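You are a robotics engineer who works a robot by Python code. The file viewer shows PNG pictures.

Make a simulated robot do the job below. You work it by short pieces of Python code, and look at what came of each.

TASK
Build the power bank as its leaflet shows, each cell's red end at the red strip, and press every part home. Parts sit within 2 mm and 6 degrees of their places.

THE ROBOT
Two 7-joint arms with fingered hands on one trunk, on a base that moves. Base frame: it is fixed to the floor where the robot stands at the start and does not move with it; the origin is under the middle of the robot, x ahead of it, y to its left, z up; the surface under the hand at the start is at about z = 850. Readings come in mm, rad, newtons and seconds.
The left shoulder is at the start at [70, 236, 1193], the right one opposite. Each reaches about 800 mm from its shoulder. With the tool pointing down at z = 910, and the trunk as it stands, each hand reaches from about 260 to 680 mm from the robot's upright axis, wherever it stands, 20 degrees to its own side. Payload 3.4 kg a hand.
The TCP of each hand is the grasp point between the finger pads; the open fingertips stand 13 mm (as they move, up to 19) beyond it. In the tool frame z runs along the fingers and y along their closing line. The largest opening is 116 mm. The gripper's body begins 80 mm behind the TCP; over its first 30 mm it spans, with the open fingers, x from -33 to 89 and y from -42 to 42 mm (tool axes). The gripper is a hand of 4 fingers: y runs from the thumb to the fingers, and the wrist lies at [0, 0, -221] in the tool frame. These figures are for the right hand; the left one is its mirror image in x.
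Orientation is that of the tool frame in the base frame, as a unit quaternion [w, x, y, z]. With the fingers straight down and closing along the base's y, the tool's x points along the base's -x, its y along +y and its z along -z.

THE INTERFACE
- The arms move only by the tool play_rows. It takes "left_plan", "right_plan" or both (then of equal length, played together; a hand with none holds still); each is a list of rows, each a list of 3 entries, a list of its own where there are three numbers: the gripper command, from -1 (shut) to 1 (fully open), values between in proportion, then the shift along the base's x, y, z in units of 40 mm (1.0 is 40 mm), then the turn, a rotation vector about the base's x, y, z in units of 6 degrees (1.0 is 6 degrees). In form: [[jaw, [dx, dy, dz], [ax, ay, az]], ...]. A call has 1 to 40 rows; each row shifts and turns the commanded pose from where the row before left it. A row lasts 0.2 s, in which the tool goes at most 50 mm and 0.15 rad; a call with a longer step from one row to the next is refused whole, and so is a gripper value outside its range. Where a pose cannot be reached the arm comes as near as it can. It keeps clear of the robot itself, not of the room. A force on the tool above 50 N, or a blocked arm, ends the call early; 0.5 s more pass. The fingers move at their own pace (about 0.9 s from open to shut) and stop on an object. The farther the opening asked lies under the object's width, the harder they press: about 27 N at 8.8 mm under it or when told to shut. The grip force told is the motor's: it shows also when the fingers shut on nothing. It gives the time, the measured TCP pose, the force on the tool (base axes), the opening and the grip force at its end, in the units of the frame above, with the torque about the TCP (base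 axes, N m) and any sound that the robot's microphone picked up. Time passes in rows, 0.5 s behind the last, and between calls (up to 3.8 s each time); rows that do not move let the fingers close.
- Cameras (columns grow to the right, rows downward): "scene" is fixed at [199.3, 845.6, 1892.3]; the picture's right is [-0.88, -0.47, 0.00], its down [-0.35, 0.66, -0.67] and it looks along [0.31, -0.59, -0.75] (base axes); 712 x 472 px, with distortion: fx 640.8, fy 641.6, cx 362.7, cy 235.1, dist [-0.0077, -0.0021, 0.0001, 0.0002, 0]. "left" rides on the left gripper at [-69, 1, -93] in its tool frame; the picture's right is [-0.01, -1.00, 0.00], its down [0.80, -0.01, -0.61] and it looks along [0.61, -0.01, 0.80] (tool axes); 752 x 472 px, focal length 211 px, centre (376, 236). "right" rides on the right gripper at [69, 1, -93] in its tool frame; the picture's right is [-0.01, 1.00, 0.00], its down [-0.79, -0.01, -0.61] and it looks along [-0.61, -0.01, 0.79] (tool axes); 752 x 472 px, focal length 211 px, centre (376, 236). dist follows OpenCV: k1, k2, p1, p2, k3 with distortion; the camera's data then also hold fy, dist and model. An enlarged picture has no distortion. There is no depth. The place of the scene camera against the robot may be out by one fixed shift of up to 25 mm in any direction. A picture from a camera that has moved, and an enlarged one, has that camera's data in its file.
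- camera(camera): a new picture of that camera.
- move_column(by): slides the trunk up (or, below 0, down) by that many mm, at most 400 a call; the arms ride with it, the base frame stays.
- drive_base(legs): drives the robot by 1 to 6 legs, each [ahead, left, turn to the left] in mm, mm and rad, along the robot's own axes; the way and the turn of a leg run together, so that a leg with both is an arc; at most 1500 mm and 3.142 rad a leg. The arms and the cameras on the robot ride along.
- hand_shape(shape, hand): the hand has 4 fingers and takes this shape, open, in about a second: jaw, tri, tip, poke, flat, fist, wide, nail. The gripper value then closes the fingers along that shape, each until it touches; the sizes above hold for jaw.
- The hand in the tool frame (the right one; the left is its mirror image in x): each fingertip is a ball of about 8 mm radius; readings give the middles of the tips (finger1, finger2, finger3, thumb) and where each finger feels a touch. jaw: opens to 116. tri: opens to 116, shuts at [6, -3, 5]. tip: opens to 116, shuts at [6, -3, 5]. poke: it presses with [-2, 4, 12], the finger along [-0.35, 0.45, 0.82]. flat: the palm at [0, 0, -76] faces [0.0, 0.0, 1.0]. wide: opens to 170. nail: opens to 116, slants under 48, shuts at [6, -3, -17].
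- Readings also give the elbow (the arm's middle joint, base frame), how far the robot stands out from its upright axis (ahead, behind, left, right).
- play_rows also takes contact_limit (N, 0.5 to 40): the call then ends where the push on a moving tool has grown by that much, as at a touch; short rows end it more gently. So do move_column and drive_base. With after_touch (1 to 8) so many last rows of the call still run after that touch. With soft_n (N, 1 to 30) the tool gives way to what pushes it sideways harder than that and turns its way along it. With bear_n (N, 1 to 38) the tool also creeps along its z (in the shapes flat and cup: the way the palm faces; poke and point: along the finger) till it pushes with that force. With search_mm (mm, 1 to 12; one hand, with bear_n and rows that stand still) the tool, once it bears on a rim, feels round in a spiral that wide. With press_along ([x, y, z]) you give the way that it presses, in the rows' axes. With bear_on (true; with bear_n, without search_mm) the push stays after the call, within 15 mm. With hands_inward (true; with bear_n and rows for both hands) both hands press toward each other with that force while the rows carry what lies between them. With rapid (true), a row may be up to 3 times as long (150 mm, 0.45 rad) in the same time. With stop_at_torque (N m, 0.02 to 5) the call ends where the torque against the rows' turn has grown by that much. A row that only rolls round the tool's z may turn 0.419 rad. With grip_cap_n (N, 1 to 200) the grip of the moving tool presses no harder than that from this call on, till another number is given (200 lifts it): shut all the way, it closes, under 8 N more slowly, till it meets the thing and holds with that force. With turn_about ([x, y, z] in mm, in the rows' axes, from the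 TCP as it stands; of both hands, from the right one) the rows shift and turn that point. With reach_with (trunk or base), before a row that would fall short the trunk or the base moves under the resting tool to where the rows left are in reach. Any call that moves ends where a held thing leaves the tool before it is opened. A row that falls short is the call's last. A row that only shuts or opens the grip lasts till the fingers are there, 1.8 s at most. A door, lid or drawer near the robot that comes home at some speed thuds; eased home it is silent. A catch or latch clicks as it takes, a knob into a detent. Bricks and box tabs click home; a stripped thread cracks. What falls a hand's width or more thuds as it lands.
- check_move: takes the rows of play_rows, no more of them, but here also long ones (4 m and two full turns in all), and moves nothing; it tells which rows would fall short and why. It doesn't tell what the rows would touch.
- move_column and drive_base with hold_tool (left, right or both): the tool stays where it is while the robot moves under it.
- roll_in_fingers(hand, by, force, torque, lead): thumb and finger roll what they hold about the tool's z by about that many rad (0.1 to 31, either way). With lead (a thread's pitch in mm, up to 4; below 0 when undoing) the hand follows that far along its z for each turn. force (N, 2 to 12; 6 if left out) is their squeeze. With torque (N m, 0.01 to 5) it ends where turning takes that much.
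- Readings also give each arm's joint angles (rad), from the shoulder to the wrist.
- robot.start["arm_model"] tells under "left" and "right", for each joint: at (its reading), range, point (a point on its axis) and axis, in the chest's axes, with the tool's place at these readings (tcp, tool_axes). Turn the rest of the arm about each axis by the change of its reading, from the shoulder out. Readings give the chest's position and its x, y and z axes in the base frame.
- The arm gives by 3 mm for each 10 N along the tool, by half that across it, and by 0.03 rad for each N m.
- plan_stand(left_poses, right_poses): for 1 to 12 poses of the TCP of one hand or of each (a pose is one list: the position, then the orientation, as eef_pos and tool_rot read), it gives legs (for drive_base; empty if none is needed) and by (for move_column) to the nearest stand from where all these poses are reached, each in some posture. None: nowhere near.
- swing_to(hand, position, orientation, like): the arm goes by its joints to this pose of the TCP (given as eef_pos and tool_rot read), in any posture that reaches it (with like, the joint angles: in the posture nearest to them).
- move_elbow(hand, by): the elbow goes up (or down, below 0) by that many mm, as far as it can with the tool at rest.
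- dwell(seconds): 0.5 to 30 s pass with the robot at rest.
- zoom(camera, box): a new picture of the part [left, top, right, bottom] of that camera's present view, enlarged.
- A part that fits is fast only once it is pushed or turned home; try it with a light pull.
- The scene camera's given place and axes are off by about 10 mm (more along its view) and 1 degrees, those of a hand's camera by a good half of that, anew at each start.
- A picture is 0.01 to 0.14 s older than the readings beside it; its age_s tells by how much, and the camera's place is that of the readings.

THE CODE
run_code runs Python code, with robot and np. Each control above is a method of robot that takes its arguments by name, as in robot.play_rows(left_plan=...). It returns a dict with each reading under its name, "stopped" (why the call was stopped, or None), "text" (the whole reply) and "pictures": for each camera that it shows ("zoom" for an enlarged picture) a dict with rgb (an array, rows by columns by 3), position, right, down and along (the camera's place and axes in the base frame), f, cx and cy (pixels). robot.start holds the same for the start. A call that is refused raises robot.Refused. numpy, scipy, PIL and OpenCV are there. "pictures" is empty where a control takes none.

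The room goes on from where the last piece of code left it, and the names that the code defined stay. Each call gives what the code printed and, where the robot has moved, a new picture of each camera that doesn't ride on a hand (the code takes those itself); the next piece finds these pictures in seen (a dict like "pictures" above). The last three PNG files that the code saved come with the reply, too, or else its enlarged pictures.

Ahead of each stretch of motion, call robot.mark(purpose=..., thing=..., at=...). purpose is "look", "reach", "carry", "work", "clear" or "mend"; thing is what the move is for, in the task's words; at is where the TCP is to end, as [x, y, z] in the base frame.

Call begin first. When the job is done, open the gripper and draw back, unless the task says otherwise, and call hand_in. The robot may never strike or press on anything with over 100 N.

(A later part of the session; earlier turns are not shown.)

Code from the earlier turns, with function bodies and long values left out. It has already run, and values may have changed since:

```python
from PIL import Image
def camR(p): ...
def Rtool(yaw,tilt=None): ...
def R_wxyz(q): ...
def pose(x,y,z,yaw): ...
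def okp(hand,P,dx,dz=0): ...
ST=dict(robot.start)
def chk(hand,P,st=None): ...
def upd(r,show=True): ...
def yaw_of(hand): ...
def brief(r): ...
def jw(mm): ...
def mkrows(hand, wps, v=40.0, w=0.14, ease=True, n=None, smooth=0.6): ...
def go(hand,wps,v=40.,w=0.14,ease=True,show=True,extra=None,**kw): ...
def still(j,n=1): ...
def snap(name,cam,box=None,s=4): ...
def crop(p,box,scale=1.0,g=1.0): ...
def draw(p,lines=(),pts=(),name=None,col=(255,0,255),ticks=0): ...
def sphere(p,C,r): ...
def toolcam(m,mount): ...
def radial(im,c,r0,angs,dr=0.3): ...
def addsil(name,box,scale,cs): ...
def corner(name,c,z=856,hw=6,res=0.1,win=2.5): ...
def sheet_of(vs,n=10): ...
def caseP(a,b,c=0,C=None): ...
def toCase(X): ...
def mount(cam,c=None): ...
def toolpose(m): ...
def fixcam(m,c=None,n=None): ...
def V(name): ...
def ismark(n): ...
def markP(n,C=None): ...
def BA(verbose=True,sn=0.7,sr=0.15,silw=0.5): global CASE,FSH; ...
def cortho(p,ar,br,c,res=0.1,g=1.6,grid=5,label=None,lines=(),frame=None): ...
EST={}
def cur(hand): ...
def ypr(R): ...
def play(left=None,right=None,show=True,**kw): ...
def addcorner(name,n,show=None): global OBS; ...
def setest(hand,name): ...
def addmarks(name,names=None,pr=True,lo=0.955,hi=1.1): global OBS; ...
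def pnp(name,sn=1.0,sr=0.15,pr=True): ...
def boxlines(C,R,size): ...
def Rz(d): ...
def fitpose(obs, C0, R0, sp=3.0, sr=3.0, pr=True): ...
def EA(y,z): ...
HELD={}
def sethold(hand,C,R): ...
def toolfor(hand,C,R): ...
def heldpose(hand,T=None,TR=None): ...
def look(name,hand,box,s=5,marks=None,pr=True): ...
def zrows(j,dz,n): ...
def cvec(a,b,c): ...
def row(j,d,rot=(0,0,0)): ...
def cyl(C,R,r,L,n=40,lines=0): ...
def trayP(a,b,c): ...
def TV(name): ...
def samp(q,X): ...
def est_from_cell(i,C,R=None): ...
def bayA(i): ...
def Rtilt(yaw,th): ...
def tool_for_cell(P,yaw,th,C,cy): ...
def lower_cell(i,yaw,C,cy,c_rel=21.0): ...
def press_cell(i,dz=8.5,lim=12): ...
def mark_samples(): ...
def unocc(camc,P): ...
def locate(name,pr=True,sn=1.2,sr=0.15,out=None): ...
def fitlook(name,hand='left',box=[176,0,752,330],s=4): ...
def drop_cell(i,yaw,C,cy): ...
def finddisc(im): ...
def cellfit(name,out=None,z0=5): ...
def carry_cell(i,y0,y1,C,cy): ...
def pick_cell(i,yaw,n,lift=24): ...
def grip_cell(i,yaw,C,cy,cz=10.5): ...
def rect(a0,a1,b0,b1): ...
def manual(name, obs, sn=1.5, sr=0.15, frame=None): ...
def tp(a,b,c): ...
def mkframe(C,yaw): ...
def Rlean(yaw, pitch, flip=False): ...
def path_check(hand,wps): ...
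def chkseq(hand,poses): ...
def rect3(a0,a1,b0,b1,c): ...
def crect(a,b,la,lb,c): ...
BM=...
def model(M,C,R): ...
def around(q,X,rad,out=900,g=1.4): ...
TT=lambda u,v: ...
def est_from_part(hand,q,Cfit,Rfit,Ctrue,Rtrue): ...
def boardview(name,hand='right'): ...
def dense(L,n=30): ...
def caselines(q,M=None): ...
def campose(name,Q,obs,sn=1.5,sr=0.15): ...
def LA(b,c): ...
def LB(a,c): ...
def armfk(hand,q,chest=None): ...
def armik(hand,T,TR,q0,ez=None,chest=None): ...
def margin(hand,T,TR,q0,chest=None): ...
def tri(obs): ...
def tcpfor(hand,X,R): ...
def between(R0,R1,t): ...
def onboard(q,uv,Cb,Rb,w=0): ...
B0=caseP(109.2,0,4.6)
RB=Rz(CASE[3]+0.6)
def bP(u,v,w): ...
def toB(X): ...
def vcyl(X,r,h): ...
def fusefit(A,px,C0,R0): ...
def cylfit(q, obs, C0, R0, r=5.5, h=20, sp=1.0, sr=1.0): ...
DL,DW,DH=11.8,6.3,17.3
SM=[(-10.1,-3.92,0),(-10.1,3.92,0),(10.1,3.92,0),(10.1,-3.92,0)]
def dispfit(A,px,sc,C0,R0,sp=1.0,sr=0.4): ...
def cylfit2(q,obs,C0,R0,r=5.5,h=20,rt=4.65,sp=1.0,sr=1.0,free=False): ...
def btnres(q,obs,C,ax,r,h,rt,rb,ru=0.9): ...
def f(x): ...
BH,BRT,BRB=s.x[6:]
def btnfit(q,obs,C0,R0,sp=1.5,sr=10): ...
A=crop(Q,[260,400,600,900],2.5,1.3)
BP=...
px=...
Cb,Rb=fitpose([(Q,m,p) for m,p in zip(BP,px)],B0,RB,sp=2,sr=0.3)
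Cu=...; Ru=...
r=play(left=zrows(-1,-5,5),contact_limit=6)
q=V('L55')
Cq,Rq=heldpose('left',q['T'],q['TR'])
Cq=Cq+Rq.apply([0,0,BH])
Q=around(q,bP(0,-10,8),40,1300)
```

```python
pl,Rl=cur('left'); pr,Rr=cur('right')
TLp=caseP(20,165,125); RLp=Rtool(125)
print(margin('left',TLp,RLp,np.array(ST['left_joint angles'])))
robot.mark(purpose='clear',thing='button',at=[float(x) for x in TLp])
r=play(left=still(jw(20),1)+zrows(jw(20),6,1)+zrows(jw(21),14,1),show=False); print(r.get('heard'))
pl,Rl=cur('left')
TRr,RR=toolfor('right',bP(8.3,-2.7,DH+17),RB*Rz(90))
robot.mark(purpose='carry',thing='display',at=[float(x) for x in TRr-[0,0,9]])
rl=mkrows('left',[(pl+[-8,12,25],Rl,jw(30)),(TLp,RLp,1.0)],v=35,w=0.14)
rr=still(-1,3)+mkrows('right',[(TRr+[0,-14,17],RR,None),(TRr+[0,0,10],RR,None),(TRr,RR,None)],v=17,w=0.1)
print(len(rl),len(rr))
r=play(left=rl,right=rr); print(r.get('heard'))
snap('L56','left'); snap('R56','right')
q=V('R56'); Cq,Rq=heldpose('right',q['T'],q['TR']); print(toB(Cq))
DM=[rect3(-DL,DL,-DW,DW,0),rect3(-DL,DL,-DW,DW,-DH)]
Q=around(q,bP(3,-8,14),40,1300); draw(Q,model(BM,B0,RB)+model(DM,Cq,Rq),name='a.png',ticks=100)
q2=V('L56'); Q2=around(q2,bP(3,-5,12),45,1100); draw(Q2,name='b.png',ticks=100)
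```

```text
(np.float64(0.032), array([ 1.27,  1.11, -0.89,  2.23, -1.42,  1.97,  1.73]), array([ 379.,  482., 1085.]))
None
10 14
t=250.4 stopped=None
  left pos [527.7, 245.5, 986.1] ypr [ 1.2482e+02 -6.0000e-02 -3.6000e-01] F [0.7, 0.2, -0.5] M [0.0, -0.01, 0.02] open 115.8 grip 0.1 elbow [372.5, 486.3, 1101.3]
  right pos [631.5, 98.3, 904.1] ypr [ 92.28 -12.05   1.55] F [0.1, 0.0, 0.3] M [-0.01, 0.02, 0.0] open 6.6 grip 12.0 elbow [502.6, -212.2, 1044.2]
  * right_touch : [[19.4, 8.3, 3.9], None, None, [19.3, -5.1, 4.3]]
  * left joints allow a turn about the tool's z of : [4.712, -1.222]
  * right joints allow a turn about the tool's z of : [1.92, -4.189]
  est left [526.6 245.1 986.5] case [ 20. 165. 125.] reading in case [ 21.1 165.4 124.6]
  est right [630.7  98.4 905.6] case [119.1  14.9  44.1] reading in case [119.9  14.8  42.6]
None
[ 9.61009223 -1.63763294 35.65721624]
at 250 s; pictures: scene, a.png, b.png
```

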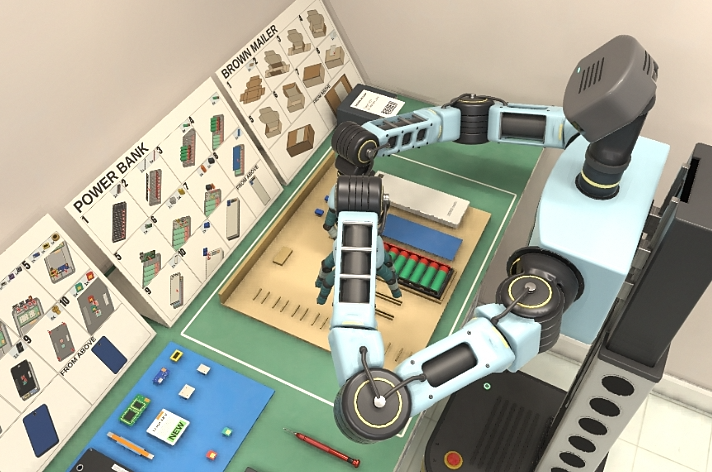

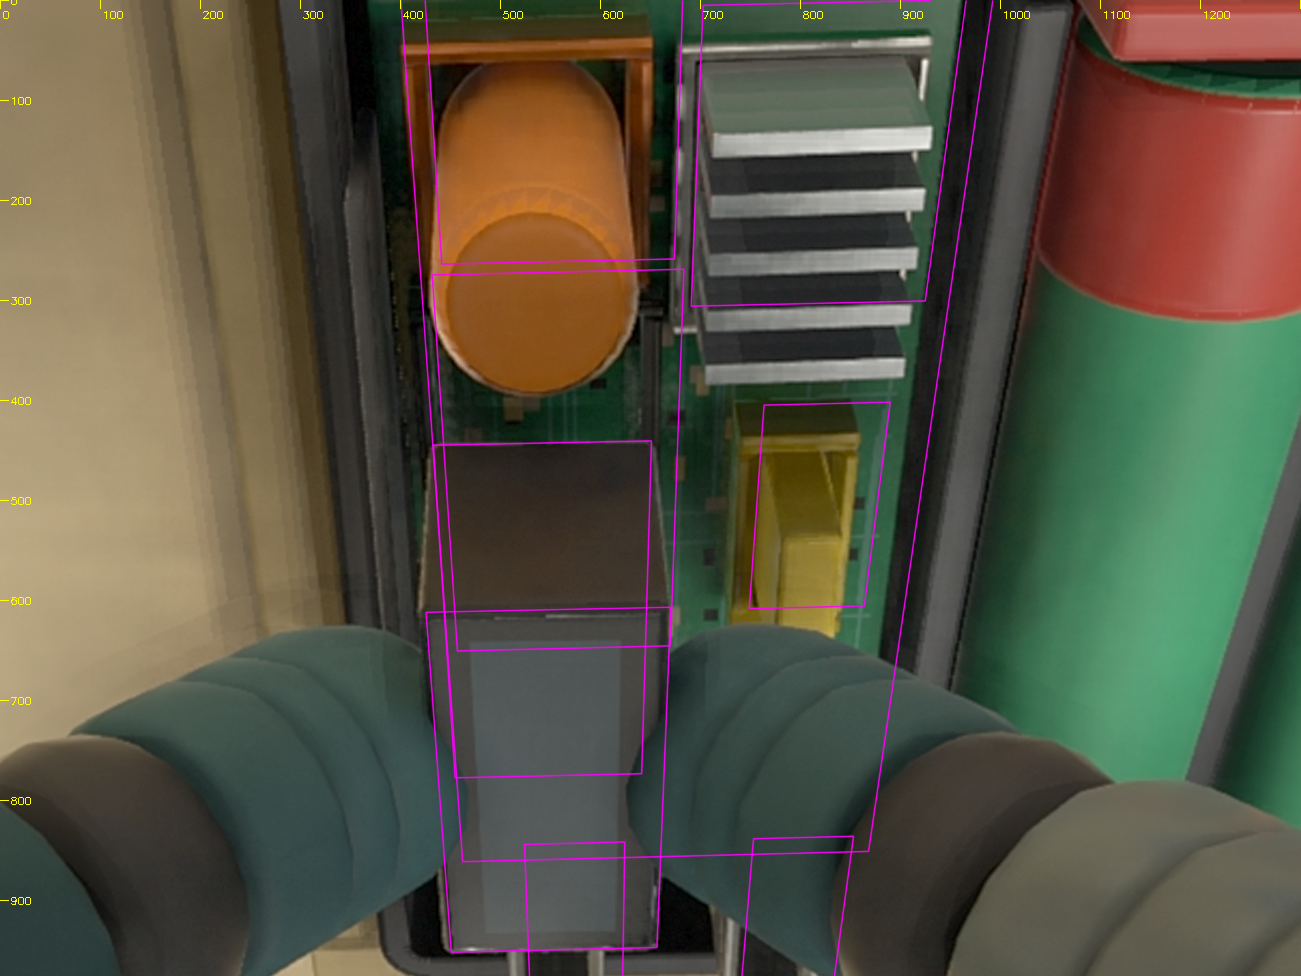

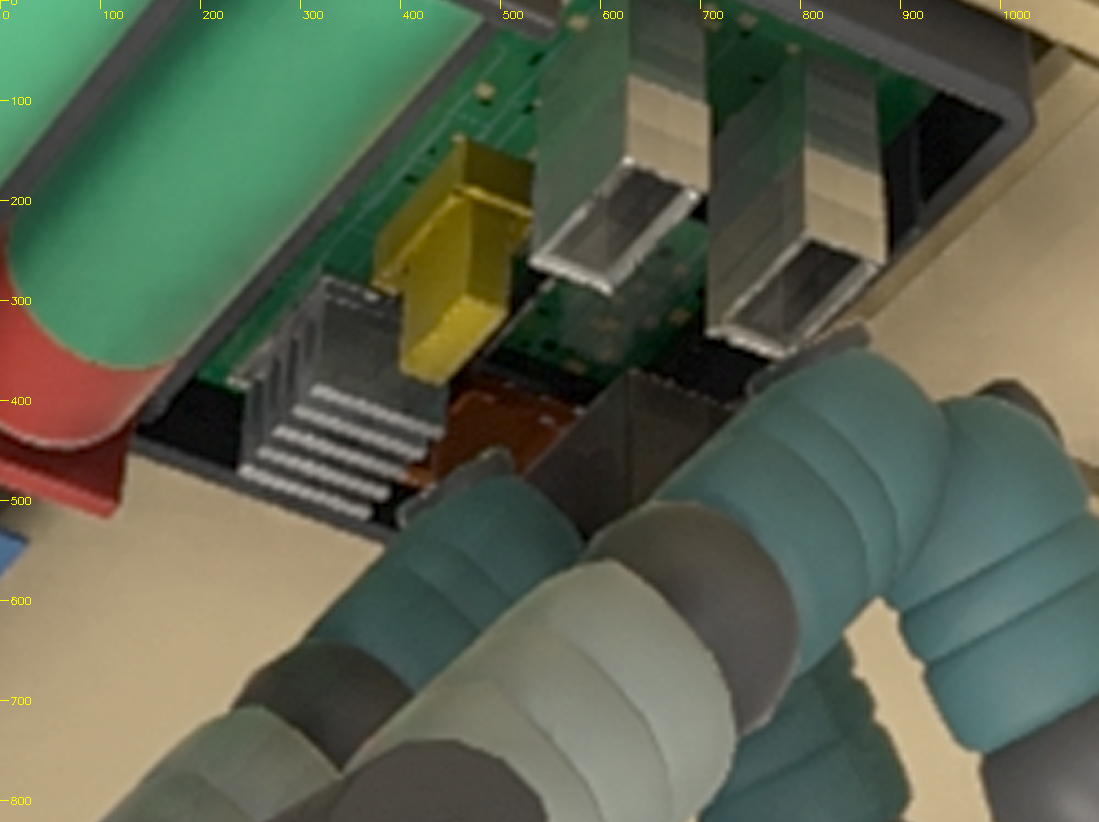

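```python
HT=[(-1.77,-28.83,11.8),(-13.77,-28.83,11.8),(-1.77,-14.83,11.8),(-13.77,-14.83,11.8)]
RP=[(15.4,-31.55,3.5),(1.3,-31.5,3.5),(-0.3,-30.27,1.2),(-15.15,-30.27,1.2),(-0.3,-13.57,1.2),(-4.95,-8.25,4.5),(-12.85,-8.25,4.5)]+HT
Cb,Rb=fitpose([(Q,m,p) for m,p in zip(RP,[(401,46),(653,38),(677,45),(931,37),(673,333),(734,437),(859,434),(712,133),(932,126),(704,385),(905,377)])],B0,RB*Rz(0.4),sp=2,sr=0.3)
LP=[(-11.5,30.1,18.7),(-4.5,30.1,18.7),(-4.5,15.9,18.7),(-11.5,15.9,18.7),(4.5,30.1,18.7),(11.5,30.1,18.7),(4.5,15.9,18.7),HT[3],HT[1],HT[0],(-17,-33,0)]
Cl,Rl_=fitpose([(Q2,m,p) for m,p in zip(LP,[(626,157),(708,192),(610,294),(528,262),(804,231),(885,264),(706,333),(314,386),(239,472),(366,519),(197,378)])],B0,RB*Rz(0.4),sp=1.5,sr=0.3)
def rebase(q,Cf,Rf,Ct=None,Rt=None):
    # move a view so that the board as fitted in it lands on the reference pose
    Ct=B0 if Ct is None else Ct; Rt=RB if Rt is None else Rt
    D=Rt*Rf.inv(); o=dict(q); o['position']=Ct+D.apply(q['position']-Cf)
    for k in ('right','down','along'): o[k]=D.apply(q[k])
    if 'T' in q: o['T']=Ct+D.apply(q['T']-Cf); o['TR']=D*q['TR']
    return o
Qb=rebase(Q,Cb,Rb); Q2b=rebase(Q2,Cl,Rl_)
Cq,Rq=heldpose('right',Qb['T'],Qb['TR'])
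DP=[(-DL,-DW,0),(-DL,DW,0),(DL,DW,0),(DL,-DW,0),(-DL,-DW,-DH),(-DL,DW,-DH)]+SM
o1=[(Qb,m,p) for m,p in zip(DP,[(419,611),(668,607),(657,949),(446,953),(432,444),(652,440),(470,641),(621,639),(615,932),(484,934)])]
for o in (o1,o1+[(Q2b,(DL-0.15,DW-0.15,-DH),(632,372))]):
    Cd,Rd=fitpose(o,Cq,Rq,sp=1.5,sr=2); print('base',toB(Cd+Rd.apply([0,0,-DH])),(RB.inv()*Rd).as_euler('ZYX',degrees=True))
print('balls',np.round(toB(Qb['T']+Qb['TR'].apply(np.array(ST['right_fingertips']))),1))
```

```text
pos(case) [110.47   2.23   4.18] ypr(case) [ 1.11 -0.02  0.82] sd [0.12 0.2  0.47 0.48 0.27 0.2 ]
 res [-0.04  0.22  0.16  0.16  0.11  0.04  0.03  0.04  0.25  0.05 -0.46  0.22
 -0.11  0.28 -0.1  -0.29 -0.03 -0.29 -0.05 -0.22  0.14 -0.3 ]
pos(case) [109.18   0.87   3.48] ypr(case) [ 0.85 -0.14  0.34] sd [0.43 0.73 0.63 0.18 0.25 0.16]
 res [-0.02 -0.11  0.16  0.08  0.16  0.1  -0.11 -0.   -0.18 -0.05  0.15  0.08
 -0.08  0.12 -0.36 -0.16  0.05 -0.29  0.14 -0.14  0.01  0.54]
pos(case) [117.75  -3.79  41.49] ypr(case) [89.82  0.54  0.49] sd [0.06 0.24 0.35 0.4  0.41 0.28]
 res [-0.08 -0.04  0.01 -0.05  0.16 -0.12 -0.07 -0.08  0.01  0.04  0.01 -0.
  0.05  0.04  0.02  0.06 -0.04  0.08 -0.07  0.08]
base [ 8.35865012 -4.04332638 19.59391484] [89.2177478   0.54114046  0.492683  ]
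pos(case) [117.74  -3.22  40.65] ypr(case) [89.86  0.39  0.55] sd [0.06 0.11 0.14 0.39 0.36 0.25]
 res [-0.15 -0.07  0.08 -0.08  0.2  -0.   -0.14  0.04 -0.07 -0.11  0.06 -0.16
  0.01  0.03  0.06  0.04 -0.01  0.19 -0.12  0.19 -0.03 -0.16]
base [ 8.33881298 -3.42418902 18.75172388] [89.2568149   0.391366    0.54804044]
balls [[-2.6 -3.8 33.8]
 [ 5.9 33.6 42. ]
 [16.1 32.6 41.2]
 [19.6 -4.3 33.3]]
at 250 s; pictures: none, as the robot has not moved
```

```python
Qa=around(V('R45'),bP(-5,-8,8),40,1300); Aa=crop(Qa,[560,400,860,900],2.4,1.2)
obs=[(Qa,(15.4,-31.55,3.5),(228,90)),(Qa,(1.3,-31.5,3.5),(503,82)),(Qa,(15.5,-17.35,3.5),(292,334)),(Qa,(1.4,-17.35,3.5),(534,325)),(Qa,(-0.3,-30.27,1.2),(539,74)),(Qa,(-15.15,-30.27,1.2),(816,64)),
(Aa,(-4.95,-8.25,4.5),(201,142)),(Aa,(-12.85,-8.25,4.5),(500,130)),(Aa,(-11.5,15.9,18.7),(472,1110)),(Aa,(-4.5,15.9,18.7),(228,1120))]
Qa=rebase(Qa,*fitpose(obs,B0,RB,sp=2,sr=0.3))
Qc=around(V('L49'),bP(0,-10,8),40,1300)
px=[(319,162),(629,148),(725,226),(1007,216),(709,361),(328,446),(346,611),(546,607),(1012,397),(948,594),(1236,410),(1181,525),(1124,642),(1084,724)]
Qc=rebase(Qc,*fitpose([(Qc,m,p) for m,p in zip(BP,px)],B0,RB,sp=2,sr=0.3,pr=False))
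HT=[]
for a,b in [((562,205),(358,488)),((799,196),(339,302)),((586,438),(598,479)),((795,429),(607,290))]:
    X,e=tri([(Qa,a),(Qc,b)]); HT.append(tuple(np.round(toB(X),2))); print(HT[-1],e)
RP=RP[:7]+HT
Cb,Rb=fitpose([(Q,m,p) for m,p in zip(RP,[(401,46),(653,38),(677,45),(931,37),(673,333),(734,437),(859,434),(712,133),(932,126),(704,385),(905,377)])],B0,RB*Rz(0.4),sp=2,sr=0.3)
LP=LP[:7]+[HT[3],HT[1],HT[0],(-17,-33,0)]
Cl,Rl_=fitpose([(Q2,m,p) for m,p in zip(LP,[(626,157),(708,192),(610,294),(528,262),(804,231),(885,264),(706,333),(314,386),(239,472),(366,519),(197,378)])],B0,RB*Rz(0.4),sp=1.5,sr=0.3)
Qb=rebase(Q,Cb,Rb); Q2b=rebase(Q2,Cl,Rl_); Cq,Rq=heldpose('right',Qb['T'],Qb['TR'])
o1=[(Qb,m,p) for m,p in zip(DP,[(419,611),(668,607),(657,949),(446,953),(432,444),(652,440),(470,641),(621,639),(615,932),(484,934)])]
for o in (o1,o1+[(Q2b,(DL-0.15,DW-0.15,-DH),(632,372))]):
    Cd,Rd=fitpose(o,Cq,Rq,sp=1.5,sr=2); print('base',toB(Cd+Rd.apply([0,0,-DH])),(RB.inv()*Rd).as_euler('ZYX',degrees=True))
```

```text
pos(case) [109.4    1.73   3.64] ypr(case) [ 0.8  -0.26 -0.14] sd [0.08 0.21 0.23 0.28 0.3  0.18]
 res [-0.08  0.13  0.04  0.12 -0.03  0.12  0.21  0.05  0.12 -0.19 -0.01 -0.21
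 -0.1   0.06 -0.06  0.01  0.14 -0.1  -0.18 -0.04]
(np.float64(-1.68), np.float64(-29.02), np.float64(10.65)) [0.01, 0.01]
(np.float64(-13.72), np.float64(-29.0), np.float64(10.55)) [0.04, 0.04]
(np.float64(-1.75), np.float64(-14.86), np.float64(10.69)) [0.01, 0.01]
(np.float64(-13.91), np.float64(-15.02), np.float64(10.76)) [0.05, 0.05]
pos(case) [110.57   2.05   4.64] ypr(case) [ 0.93 -0.09 -0.01] sd [0.12 0.18 0.42 0.26 0.27 0.19]
 res [ 0.    0.11  0.1   0.02  0.04 -0.07 -0.13 -0.13  0.25 -0.07 -0.45  0.05
 -0.13  0.09 -0.01 -0.    0.05 -0.02  0.04  0.02  0.07  0.01]
pos(case) [108.91   1.3    4.33] ypr(case) [ 1.04 -0.19 -0.18] sd [0.41 0.7  0.6  0.15 0.26 0.15]
 res [ 0.02 -0.11  0.17  0.09  0.15 -0.04 -0.08 -0.13 -0.21 -0.05  0.08  0.09
 -0.12 -0.02 -0.19  0.17 -0.    0.03  0.05  0.09  0.1  -0.12]
pos(case) [117.71  -4.11  40.97] ypr(case) [90.   -0.29  0.57] sd [0.06 0.25 0.35 0.4  0.41 0.28]
 res [-0.08 -0.04  0.01 -0.05  0.16 -0.12 -0.07 -0.08  0.01  0.04  0.01 -0.
  0.05  0.04  0.02  0.06 -0.04  0.08 -0.07  0.08]
base [ 8.29936128 -4.11390929 19.06831246] [89.39838882 -0.28934089  0.57300622]
pos(case) [117.7   -3.54  40.16] ypr(case) [89.97 -0.47  0.53] sd [0.06 0.1  0.14 0.39 0.36 0.25]
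 res [-0.16 -0.06  0.07 -0.08  0.22 -0.01 -0.12  0.03 -0.05 -0.12  0.07 -0.16
  0.    0.03  0.05  0.05 -0.    0.18 -0.1   0.18  0.01 -0.14]
base [ 8.3065717  -3.48680608 18.25697424] [89.37209757 -0.47434989  0.53412395]
at 250 s; pictures: none, as the robot has not moved
```

```python
HELD['right']=(Qb['TR'].inv().apply(Cd+[0,-0.1,0.15]-Qb['T']),Qb['TR'].inv()*Rd)
EST['right']=(Qb['T'].copy(),Qb['TR'])
TRr,RR=toolfor('right',bP(8.3,-2.72,DH+10),RB*Rz(90))
r=go('right',[(TRr+[0,0,4],RR,None),(TRr,RR,None)],v=5,contact_limit=2.5)
snap('L57','left'); snap('R57','right')
q=V('R57'); Q=around(q,bP(3,-8,14),40,1300); draw(Q,name='a.png',ticks=100)
q2=V('L57'); Q2=around(q2,bP(3,-5,12),45,1100); draw(Q2,name='b.png',ticks=100)
```

```text
t=251.7 stopped=None
  left pos [527.7, 245.4, 986.1] ypr [ 1.2482e+02 -6.0000e-02 -3.6000e-01] F [0.0, -0.1, 0.1] M [0.02, -0.01, -0.01] open 115.8 grip 0.1 elbow [372.5, 486.3, 1101.3]
  right pos [629.1, 100.1, 896.7] ypr [ 92.66 -11.88   1.03] F [0.2, 0.5, 0.4] M [0.0, 0.01, 0.01] open 5.7 grip 11.6 elbow [502.6, -209.2, 1040.2]
  * right_touch : [[19.1, 7.1, 4.6], None, None, [18.5, -5.7, 4.3]]
  * right joints allow a turn about the tool's z of : [2.094, -4.189]
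  est right [630.4  98.4 898.5] case [118.9  14.9  37. ] reading in case [117.6  16.7  35.2]
at 252 s; pictures: scene, a.png, b.png
```

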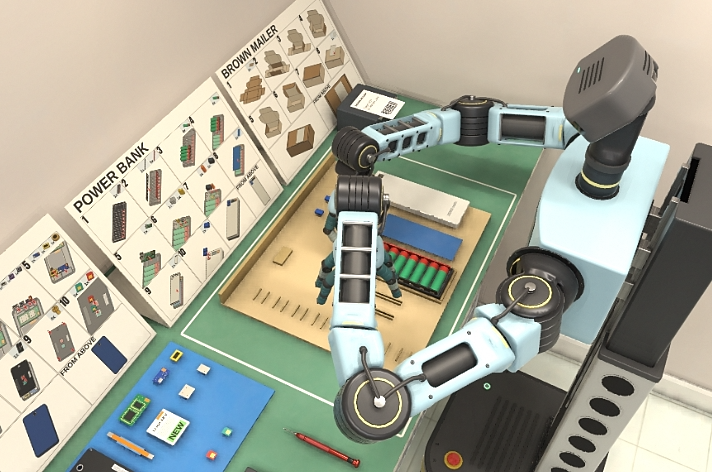

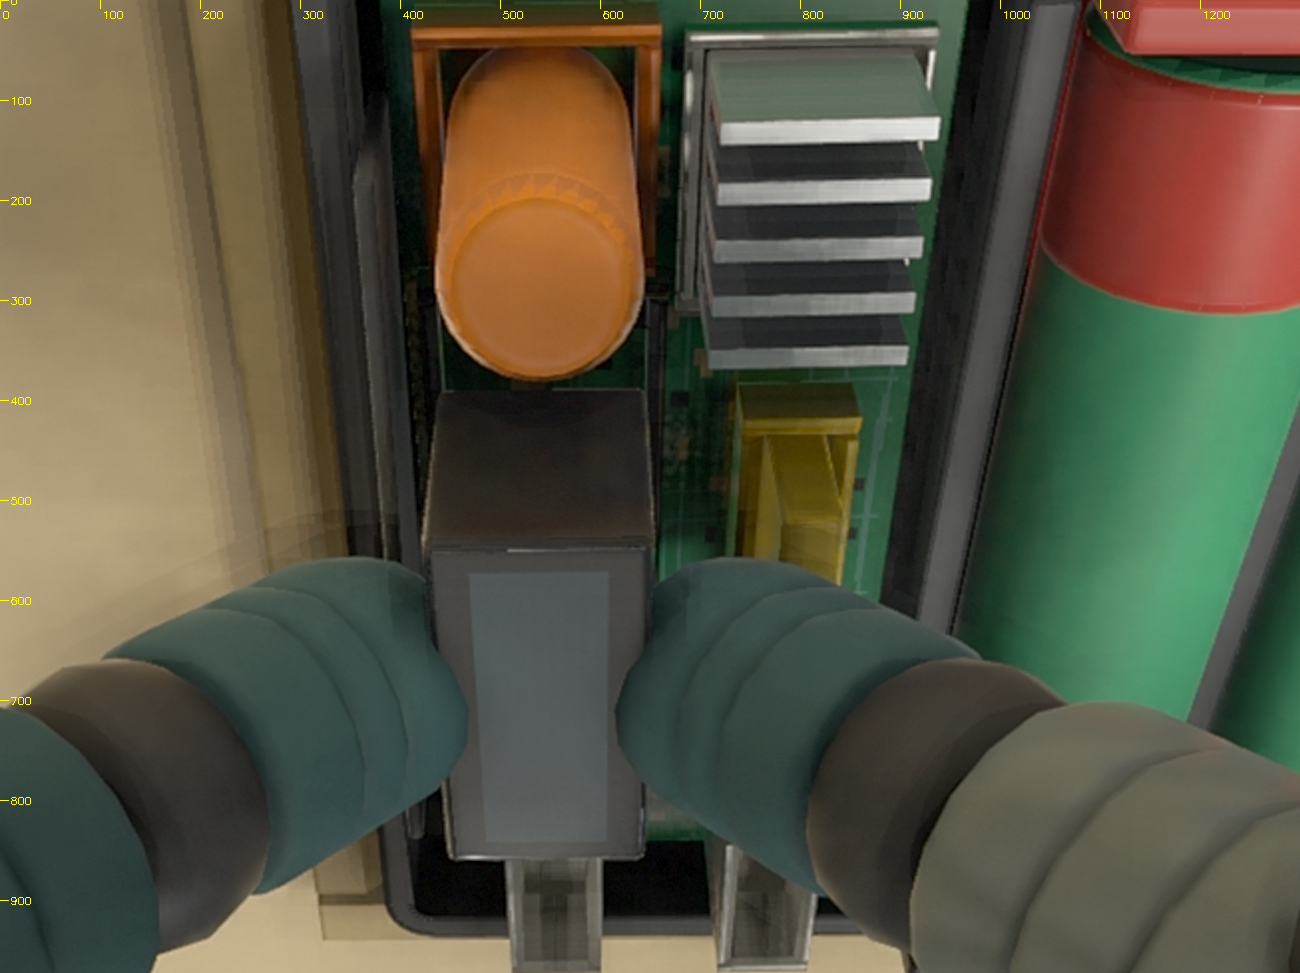

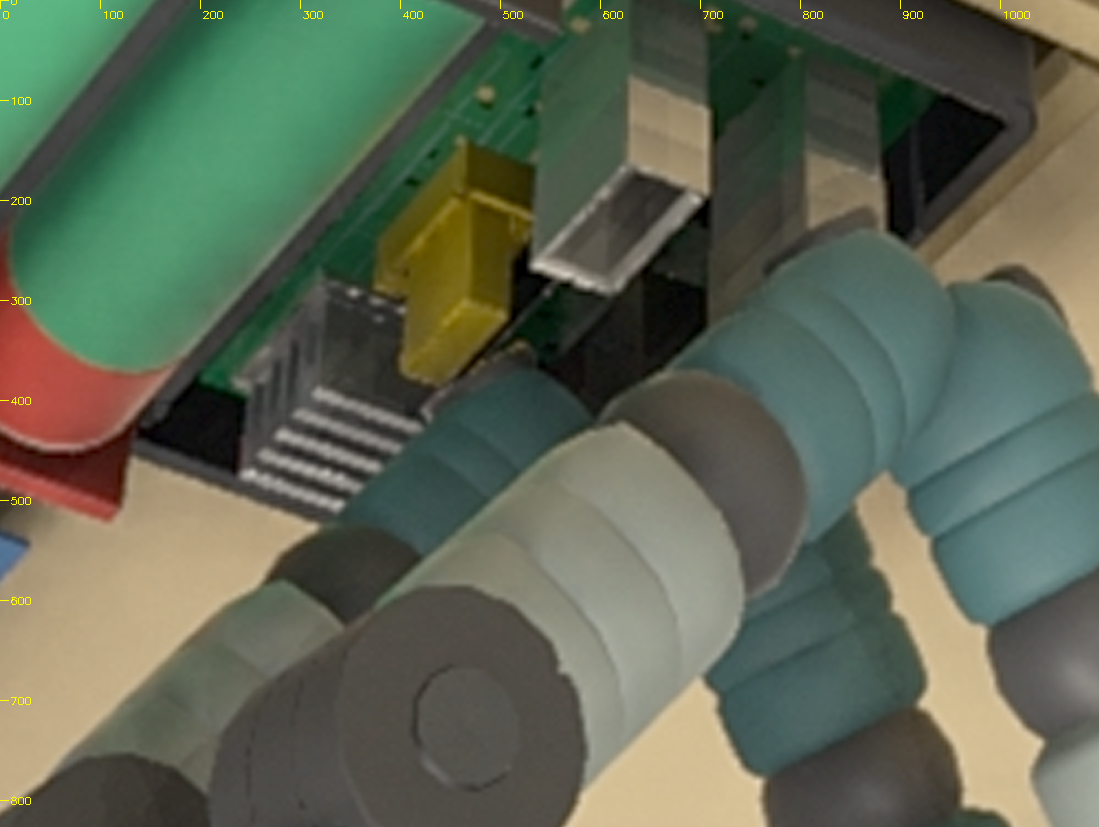

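```python
def show2(ims,name): 
    h=max(i.shape[0] for i in ims); Image.fromarray(np.hstack([np.pad(i,((0,h-i.shape[0]),(0,0),(0,0))) for i in ims])).save(name)
Cb,Rb=fitpose([(Q,m,p) for m,p in zip(RP,[(411,30),(662,24),(685,34),(938,28),(678,316),(736,420),(862,418),(720,121),(940,116),(709,369),(908,364)])]+[(Q,(-4.5,30.1,18.7),(716,972)),(Q,(-11.5,30.1,18.7),(809,968))],B0,RB*Rz(0.4),sp=2,sr=0.3)
Cl,Rl_=fitpose([(Q2,m,(p[0]+1.5,p[1]+3)) for m,p in zip(LP,[(626,157),(708,192),(610,294),(528,262),(804,231),(885,264),(706,333),(314,386),(239,472),(366,519),(197,378)])],B0,RB*Rz(0.4),sp=1.5,sr=0.3,pr=False)
Qb=rebase(Q,Cb,Rb); Q2b=rebase(Q2,Cl,Rl_); Cq,Rq=heldpose('right',Qb['T'],Qb['TR']); print('pred',toB(Cq+Rq.apply([0,0,-DH])))
o1=[(Qb,m,p) for m,p in zip(DP,[(423,546),(655,546),(645,859),(446,861),(439,391),(645,389),(469,574),(609,572),(607,841),(485,842)])]
for o in (o1,o1+[(Q2b,(DL-0.15,DW-0.15,-DH),(641,268))]):
    Cd,Rd=fitpose(o,Cq,Rq,sp=1.0,sr=2); print('base',toB(Cd+Rd.apply([0,0,-DH])),(RB.inv()*Rd).as_euler('ZYX',degrees=True))
print('balls',np.round(toB(Qb['T']+Qb['TR'].apply(np.array(ST['right_fingertips']))),1))
SOCK=[B0+RB.apply(rect3(1.7,14.9,-14.85,9.42,2.2))]
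A=crop(Q2b,[480,200,780,440],3,2.2); A1=crop(Qb,[380,250,720,600],2,2.0)
show2([draw(A,model(DM,Cd,Rd)+[(SOCK[0],(0,255,255))]),draw(A1,model(DM,Cd,Rd)+[(SOCK[0],(0,255,255))])],'a.png')
show2([draw(A,ticks=100),draw(A1)],'b.png')
```

```text
pos(case) [110.28   1.82   3.07] ypr(case) [ 0.88 -0.09 -0.05] sd [0.08 0.15 0.25 0.24 0.27 0.13]
 res [ 0.01  0.14  0.09 -0.03 -0.02  0.   -0.17 -0.14  0.26 -0.09 -0.5   0.08
  0.    0.09 -0.    0.03  0.06 -0.04  0.1   0.    0.1   0.   -0.21  0.07
  0.07 -0.12]
pred [ 8.19483339 -1.2527034   9.72379055]
pos(case) [117.9   -1.51  32.05] ypr(case) [90.55  0.34  0.86] sd [0.06 0.24 0.34 0.4  0.43 0.3 ]
 res [-0.1  -0.04  0.11  0.04  0.21 -0.09 -0.3  -0.03 -0.06  0.08  0.1   0.05
 -0.03  0.05 -0.03 -0.01  0.07 -0.02 -0.03 -0.01]
base [ 8.42703164 -1.6998819  10.1500045 ] [89.95028566  0.34406224  0.8581994 ]
pos(case) [117.88  -1.1   31.47] ypr(case) [90.99  0.39  1.46] sd [0.06 0.12 0.16 0.38 0.42 0.29]
 res [-0.08 -0.08  0.23  0.01  0.14  0.   -0.46  0.08 -0.22 -0.    0.03 -0.02
 -0.    0.02  0.06 -0.04 -0.    0.07 -0.16  0.1  -0.36 -0.23]
base [ 8.22938605 -1.31401246  9.57301878] [90.39177192  0.39446093  1.46299911]
balls [[-2.9 -1.8 24.5]
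 [ 5.  35.6 33.1]
 [15.3 34.7 32.4]
 [20.3 -1.2 24.5]]
at 252 s; pictures: a.png, b.png
```

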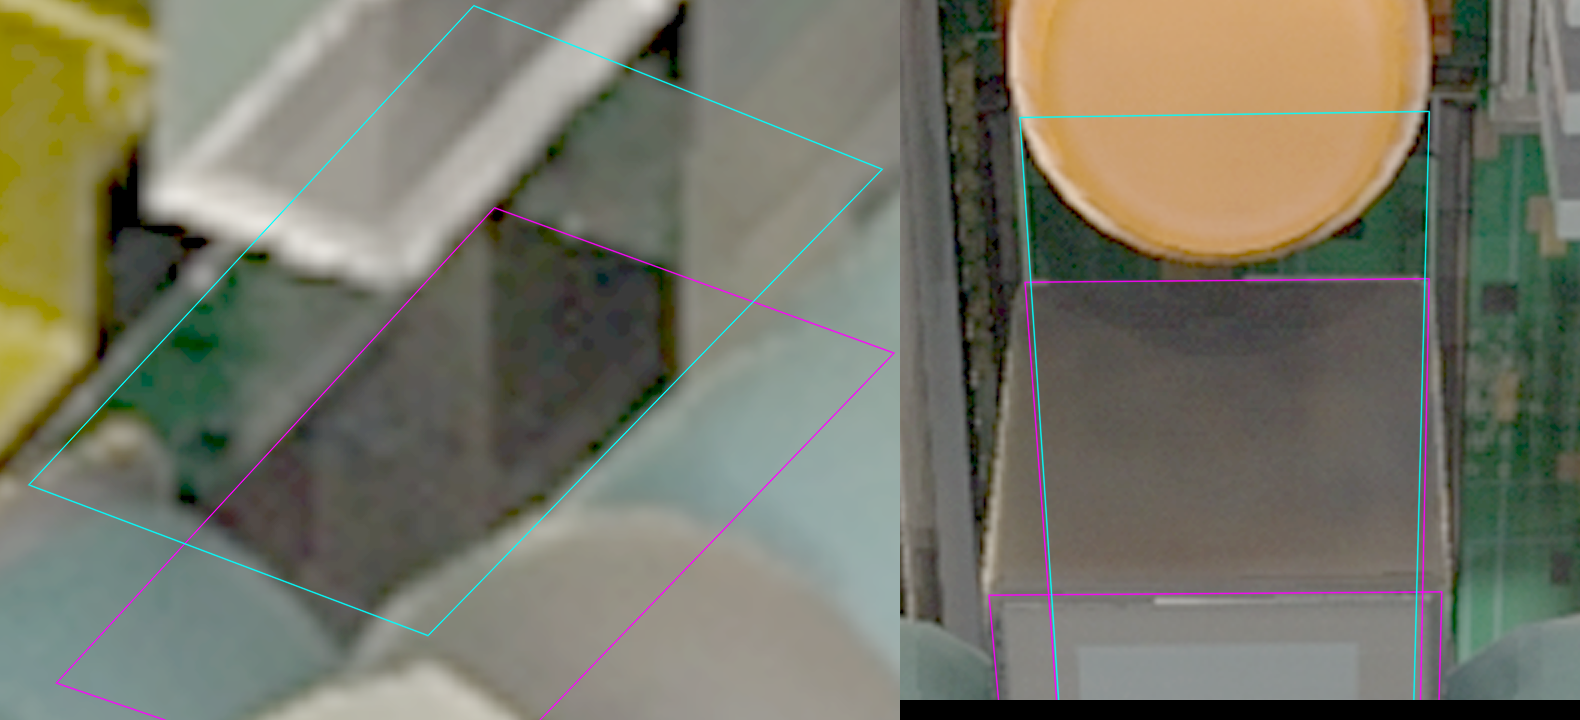

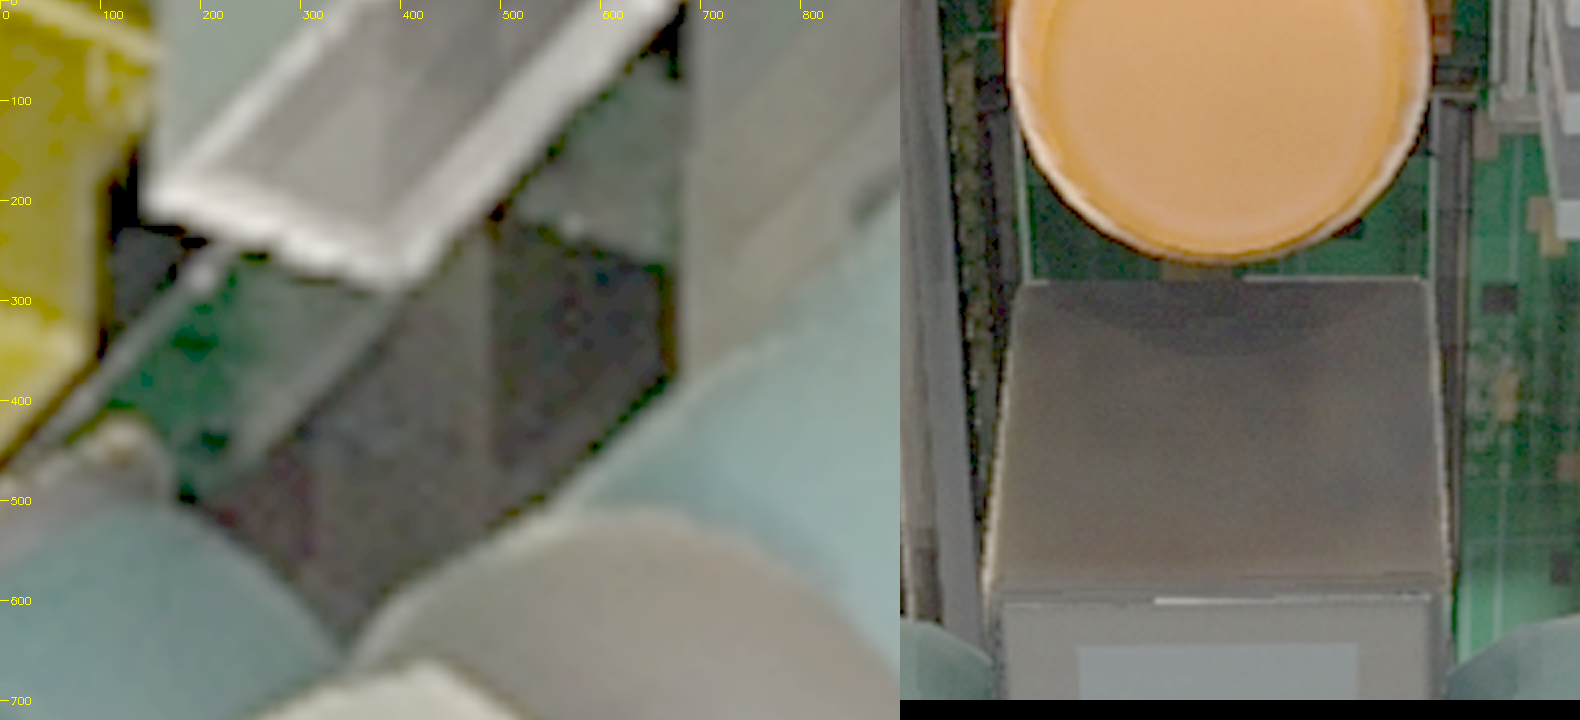

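```python
HELD['right']=(Qb['TR'].inv().apply(Cd+RB.apply([0.1,-0.05,0.1])-Qb['T']),Qb['TR'].inv()*Rd)
r=play(right=[row(-1,RB.apply([0,-1.1,-0.5])),row(-1,[0,0,-0.7])],contact_limit=2.5)
snap('L58','left'); snap('R58','right')
q=V('R58'); Q=around(q,bP(3,-8,14),40,1300); draw(Q,name='a.png',ticks=100)
q2=V('L58'); Q2=around(q2,bP(3,-5,12),45,1100); draw(Q2,name='b.png',ticks=100)
```

```text
t=252.4 stopped=None
  left pos [527.6, 245.4, 986.2] ypr [ 1.2482e+02 -6.0000e-02 -3.6000e-01] F [-0.1, 0.8, -0.2] M [0.0, 0.0, 0.0] open 115.8 grip 0.1 elbow [372.5, 486.3, 1101.3]
  right pos [630.8, 99.2, 895.1] ypr [ 92.66 -11.72   1.03] F [-0.5, 0.3, 0.9] M [0.03, -0.02, 0.01] open 5.7 grip 11.5 elbow [500.5, -211.8, 1042.2]
  * right_touch : [[19.3, 6.6, 4.2], None, None, [18.7, -5.4, 3.8]]
  * right joints allow a turn about the tool's z of : [2.094, -4.189]
  est right [630.5  97.3 897.3] case [118.9  13.8  35.8] reading in case [119.3  15.7  33.6]
at 252 s; pictures: scene, a.png, b.png
```

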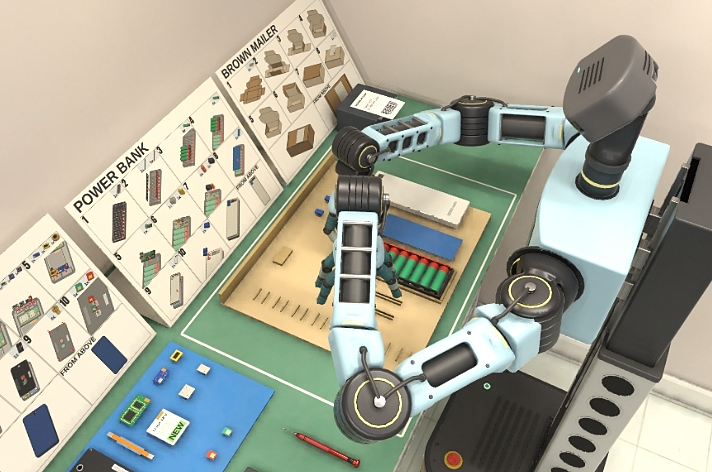

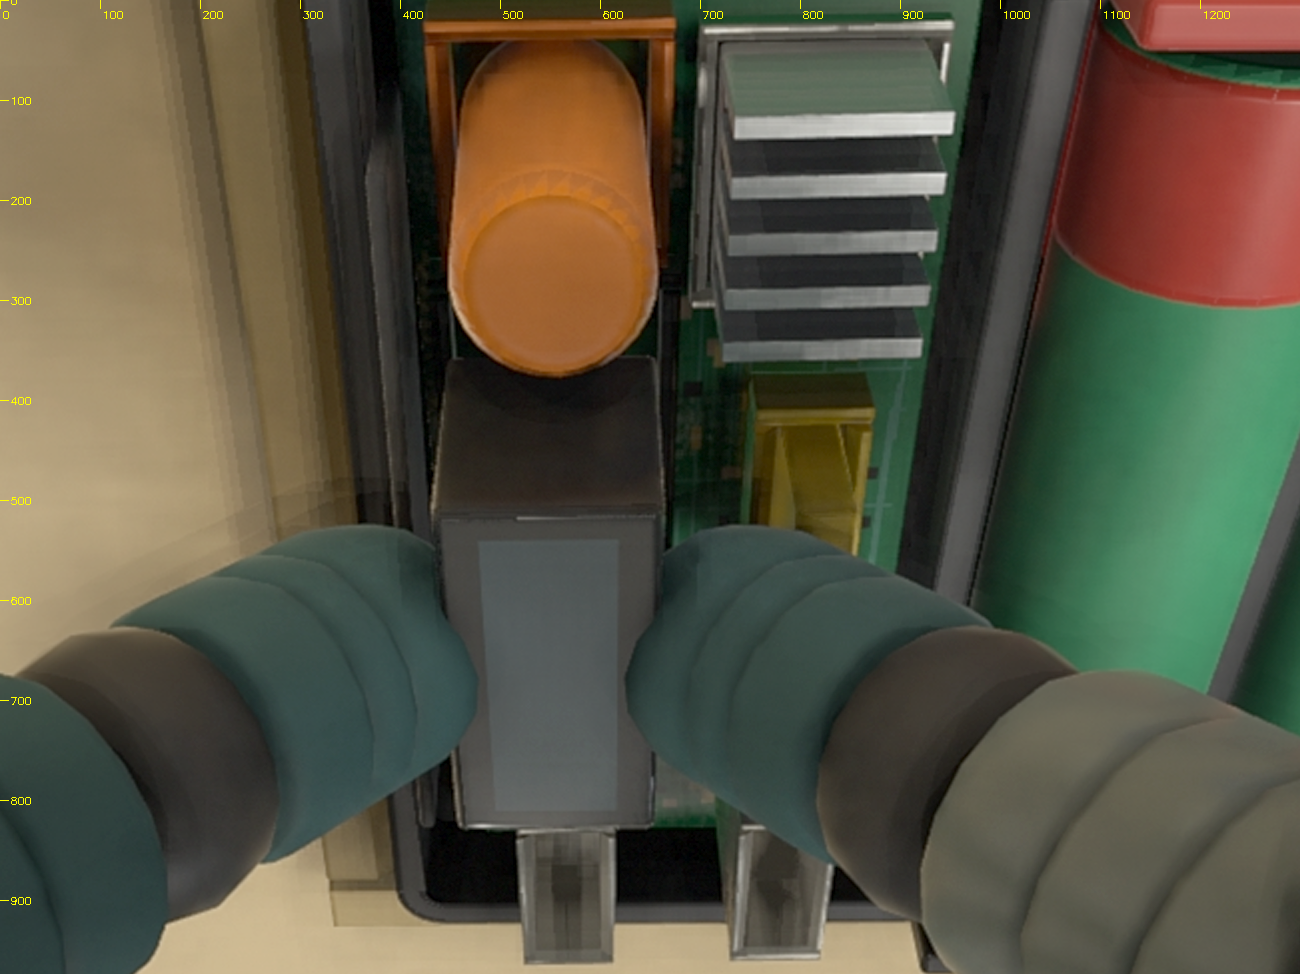

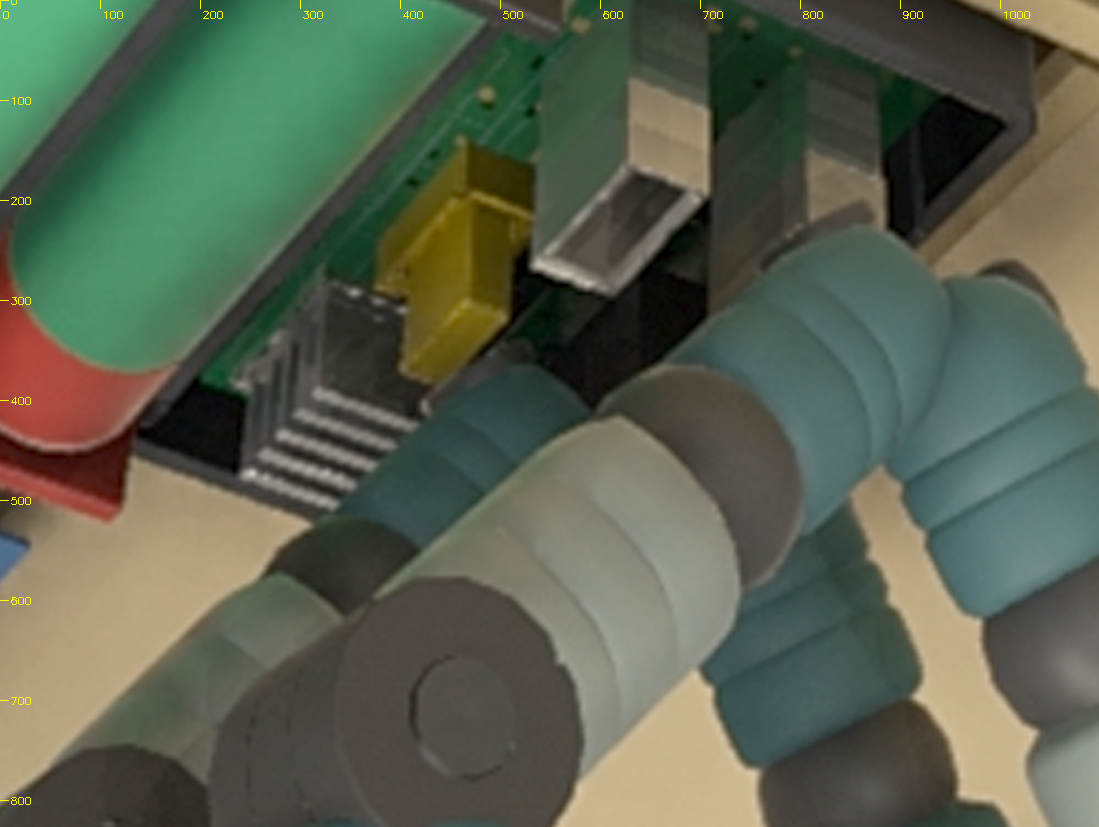

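```python
Cb,Rb=fitpose([(Q,m,p) for m,p in zip(RP,[(424,23),(676,18),(699,27),(953,21),(691,308),(749,411),(875,409),(734,116),(954,111),(722,362),(921,357)])]+[(Q,(-4.5,30.1,18.7),(730,961)),(Q,(-11.5,30.1,18.7),(821,958))],B0,RB*Rz(0.4),sp=2,sr=0.3)
Qb=rebase(Q,Cb,Rb); Cq,Rq=heldpose('right',Qb['T'],Qb['TR']); print('pred',toB(Cq+Rq.apply([0,0,-DH])))
o1=[(Qb,m,p) for m,p in zip(DP,[(433,513),(665,512),(655,828),(456,830),(448,359),(655,357),(478,542),(619,540),(617,810),(495,811)])]
Cd,Rd=fitpose(o1,Cq,Rq,sp=0.3,sr=2); print('base',toB(Cd+Rd.apply([0,0,-DH])),(RB.inv()*Rd).as_euler('ZYX',degrees=True))
print('balls',np.round(toB(Qb['T']+Qb['TR'].apply(np.array(ST['right_fingertips']))),1))
```

```text
pos(case) [109.52   1.33   2.97] ypr(case) [ 0.86 -0.1  -0.03] sd [0.08 0.15 0.25 0.24 0.27 0.12]
 res [ 0.01  0.1   0.11 -0.03  0.01 -0.01 -0.13 -0.16  0.25 -0.03 -0.51  0.08
 -0.04  0.08  0.01  0.03  0.04 -0.05  0.08  0.01  0.04  0.   -0.08  0.04
  0.02 -0.08]
pred [ 8.49448872 -2.4077157   8.5226977 ]
pos(case) [118.05  -2.31  30.58] ypr(case) [90.64  0.12  0.81] sd [0.06 0.15 0.21 0.39 0.44 0.3 ]
 res [-0.08 -0.07  0.15 -0.03  0.21 -0.05 -0.3  -0.   -0.11  0.03  0.13  0.
 -0.06  0.07  0.01  0.02  0.07  0.02 -0.03  0.03]
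base [ 8.57764777 -2.44024383  8.68489881] [90.03511984  0.12206544  0.80837953]
balls [[-2.7 -2.8 23.3]
 [ 5.1 34.6 31.9]
 [15.4 33.7 31.2]
 [20.5 -2.2 23.4]]
at 252 s; pictures: none, as the robot has not moved
```

```python
r=play(right=[row(jw(7),[0,0,0]),row(jw(11),[0,0,0]),row(jw(15),[0,0,0]),row(jw(18),[0,0,0])]); print(r.get('heard'),ST['right_fingertips'])
snap('L59','left'); snap('R59','right')
q=V('R59'); Q=around(q,bP(3,-8,14),40,1300); draw(Q,name='a.png',ticks=100)
q2=V('L59'); Q2=around(q2,bP(3,-5,12),45,1100); draw(Q2,name='b.png',ticks=100)
```

```text
t=254.3 stopped=None
  left pos [527.7, 245.4, 986.1] ypr [ 1.2482e+02 -6.0000e-02 -3.6000e-01] F [-0.4, 0.1, 0.8] M [0.01, 0.03, -0.01] open 115.8 grip 0.0 elbow [372.5, 486.3, 1101.3]
  right pos [630.8, 99.4, 895.0] ypr [ 92.66 -11.72   1.03] F [0.0, 0.6, -0.7] M [0.01, 0.02, 0.02] open 19.2 grip 0.1 elbow [500.5, -211.8, 1042.2]
  * left_mean force : [-0.13, -0.12, -0.17]
  * right_mean force : [0.26, 0.28, 0.25]
  * right joints allow a turn about the tool's z of : [2.094, -4.189]
  est right [630.5  97.3 897.3] case [118.9  13.8  35.8] reading in case [119.3  15.9  33.5]
None [[18.7, 21.9, 4.7], [-19.6, 16.9, 4.6], [-18.8, -16.6, 4.4], [19.0, -18.1, 5.0]]
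at 254 s; pictures: scene, a.png, b.png
```

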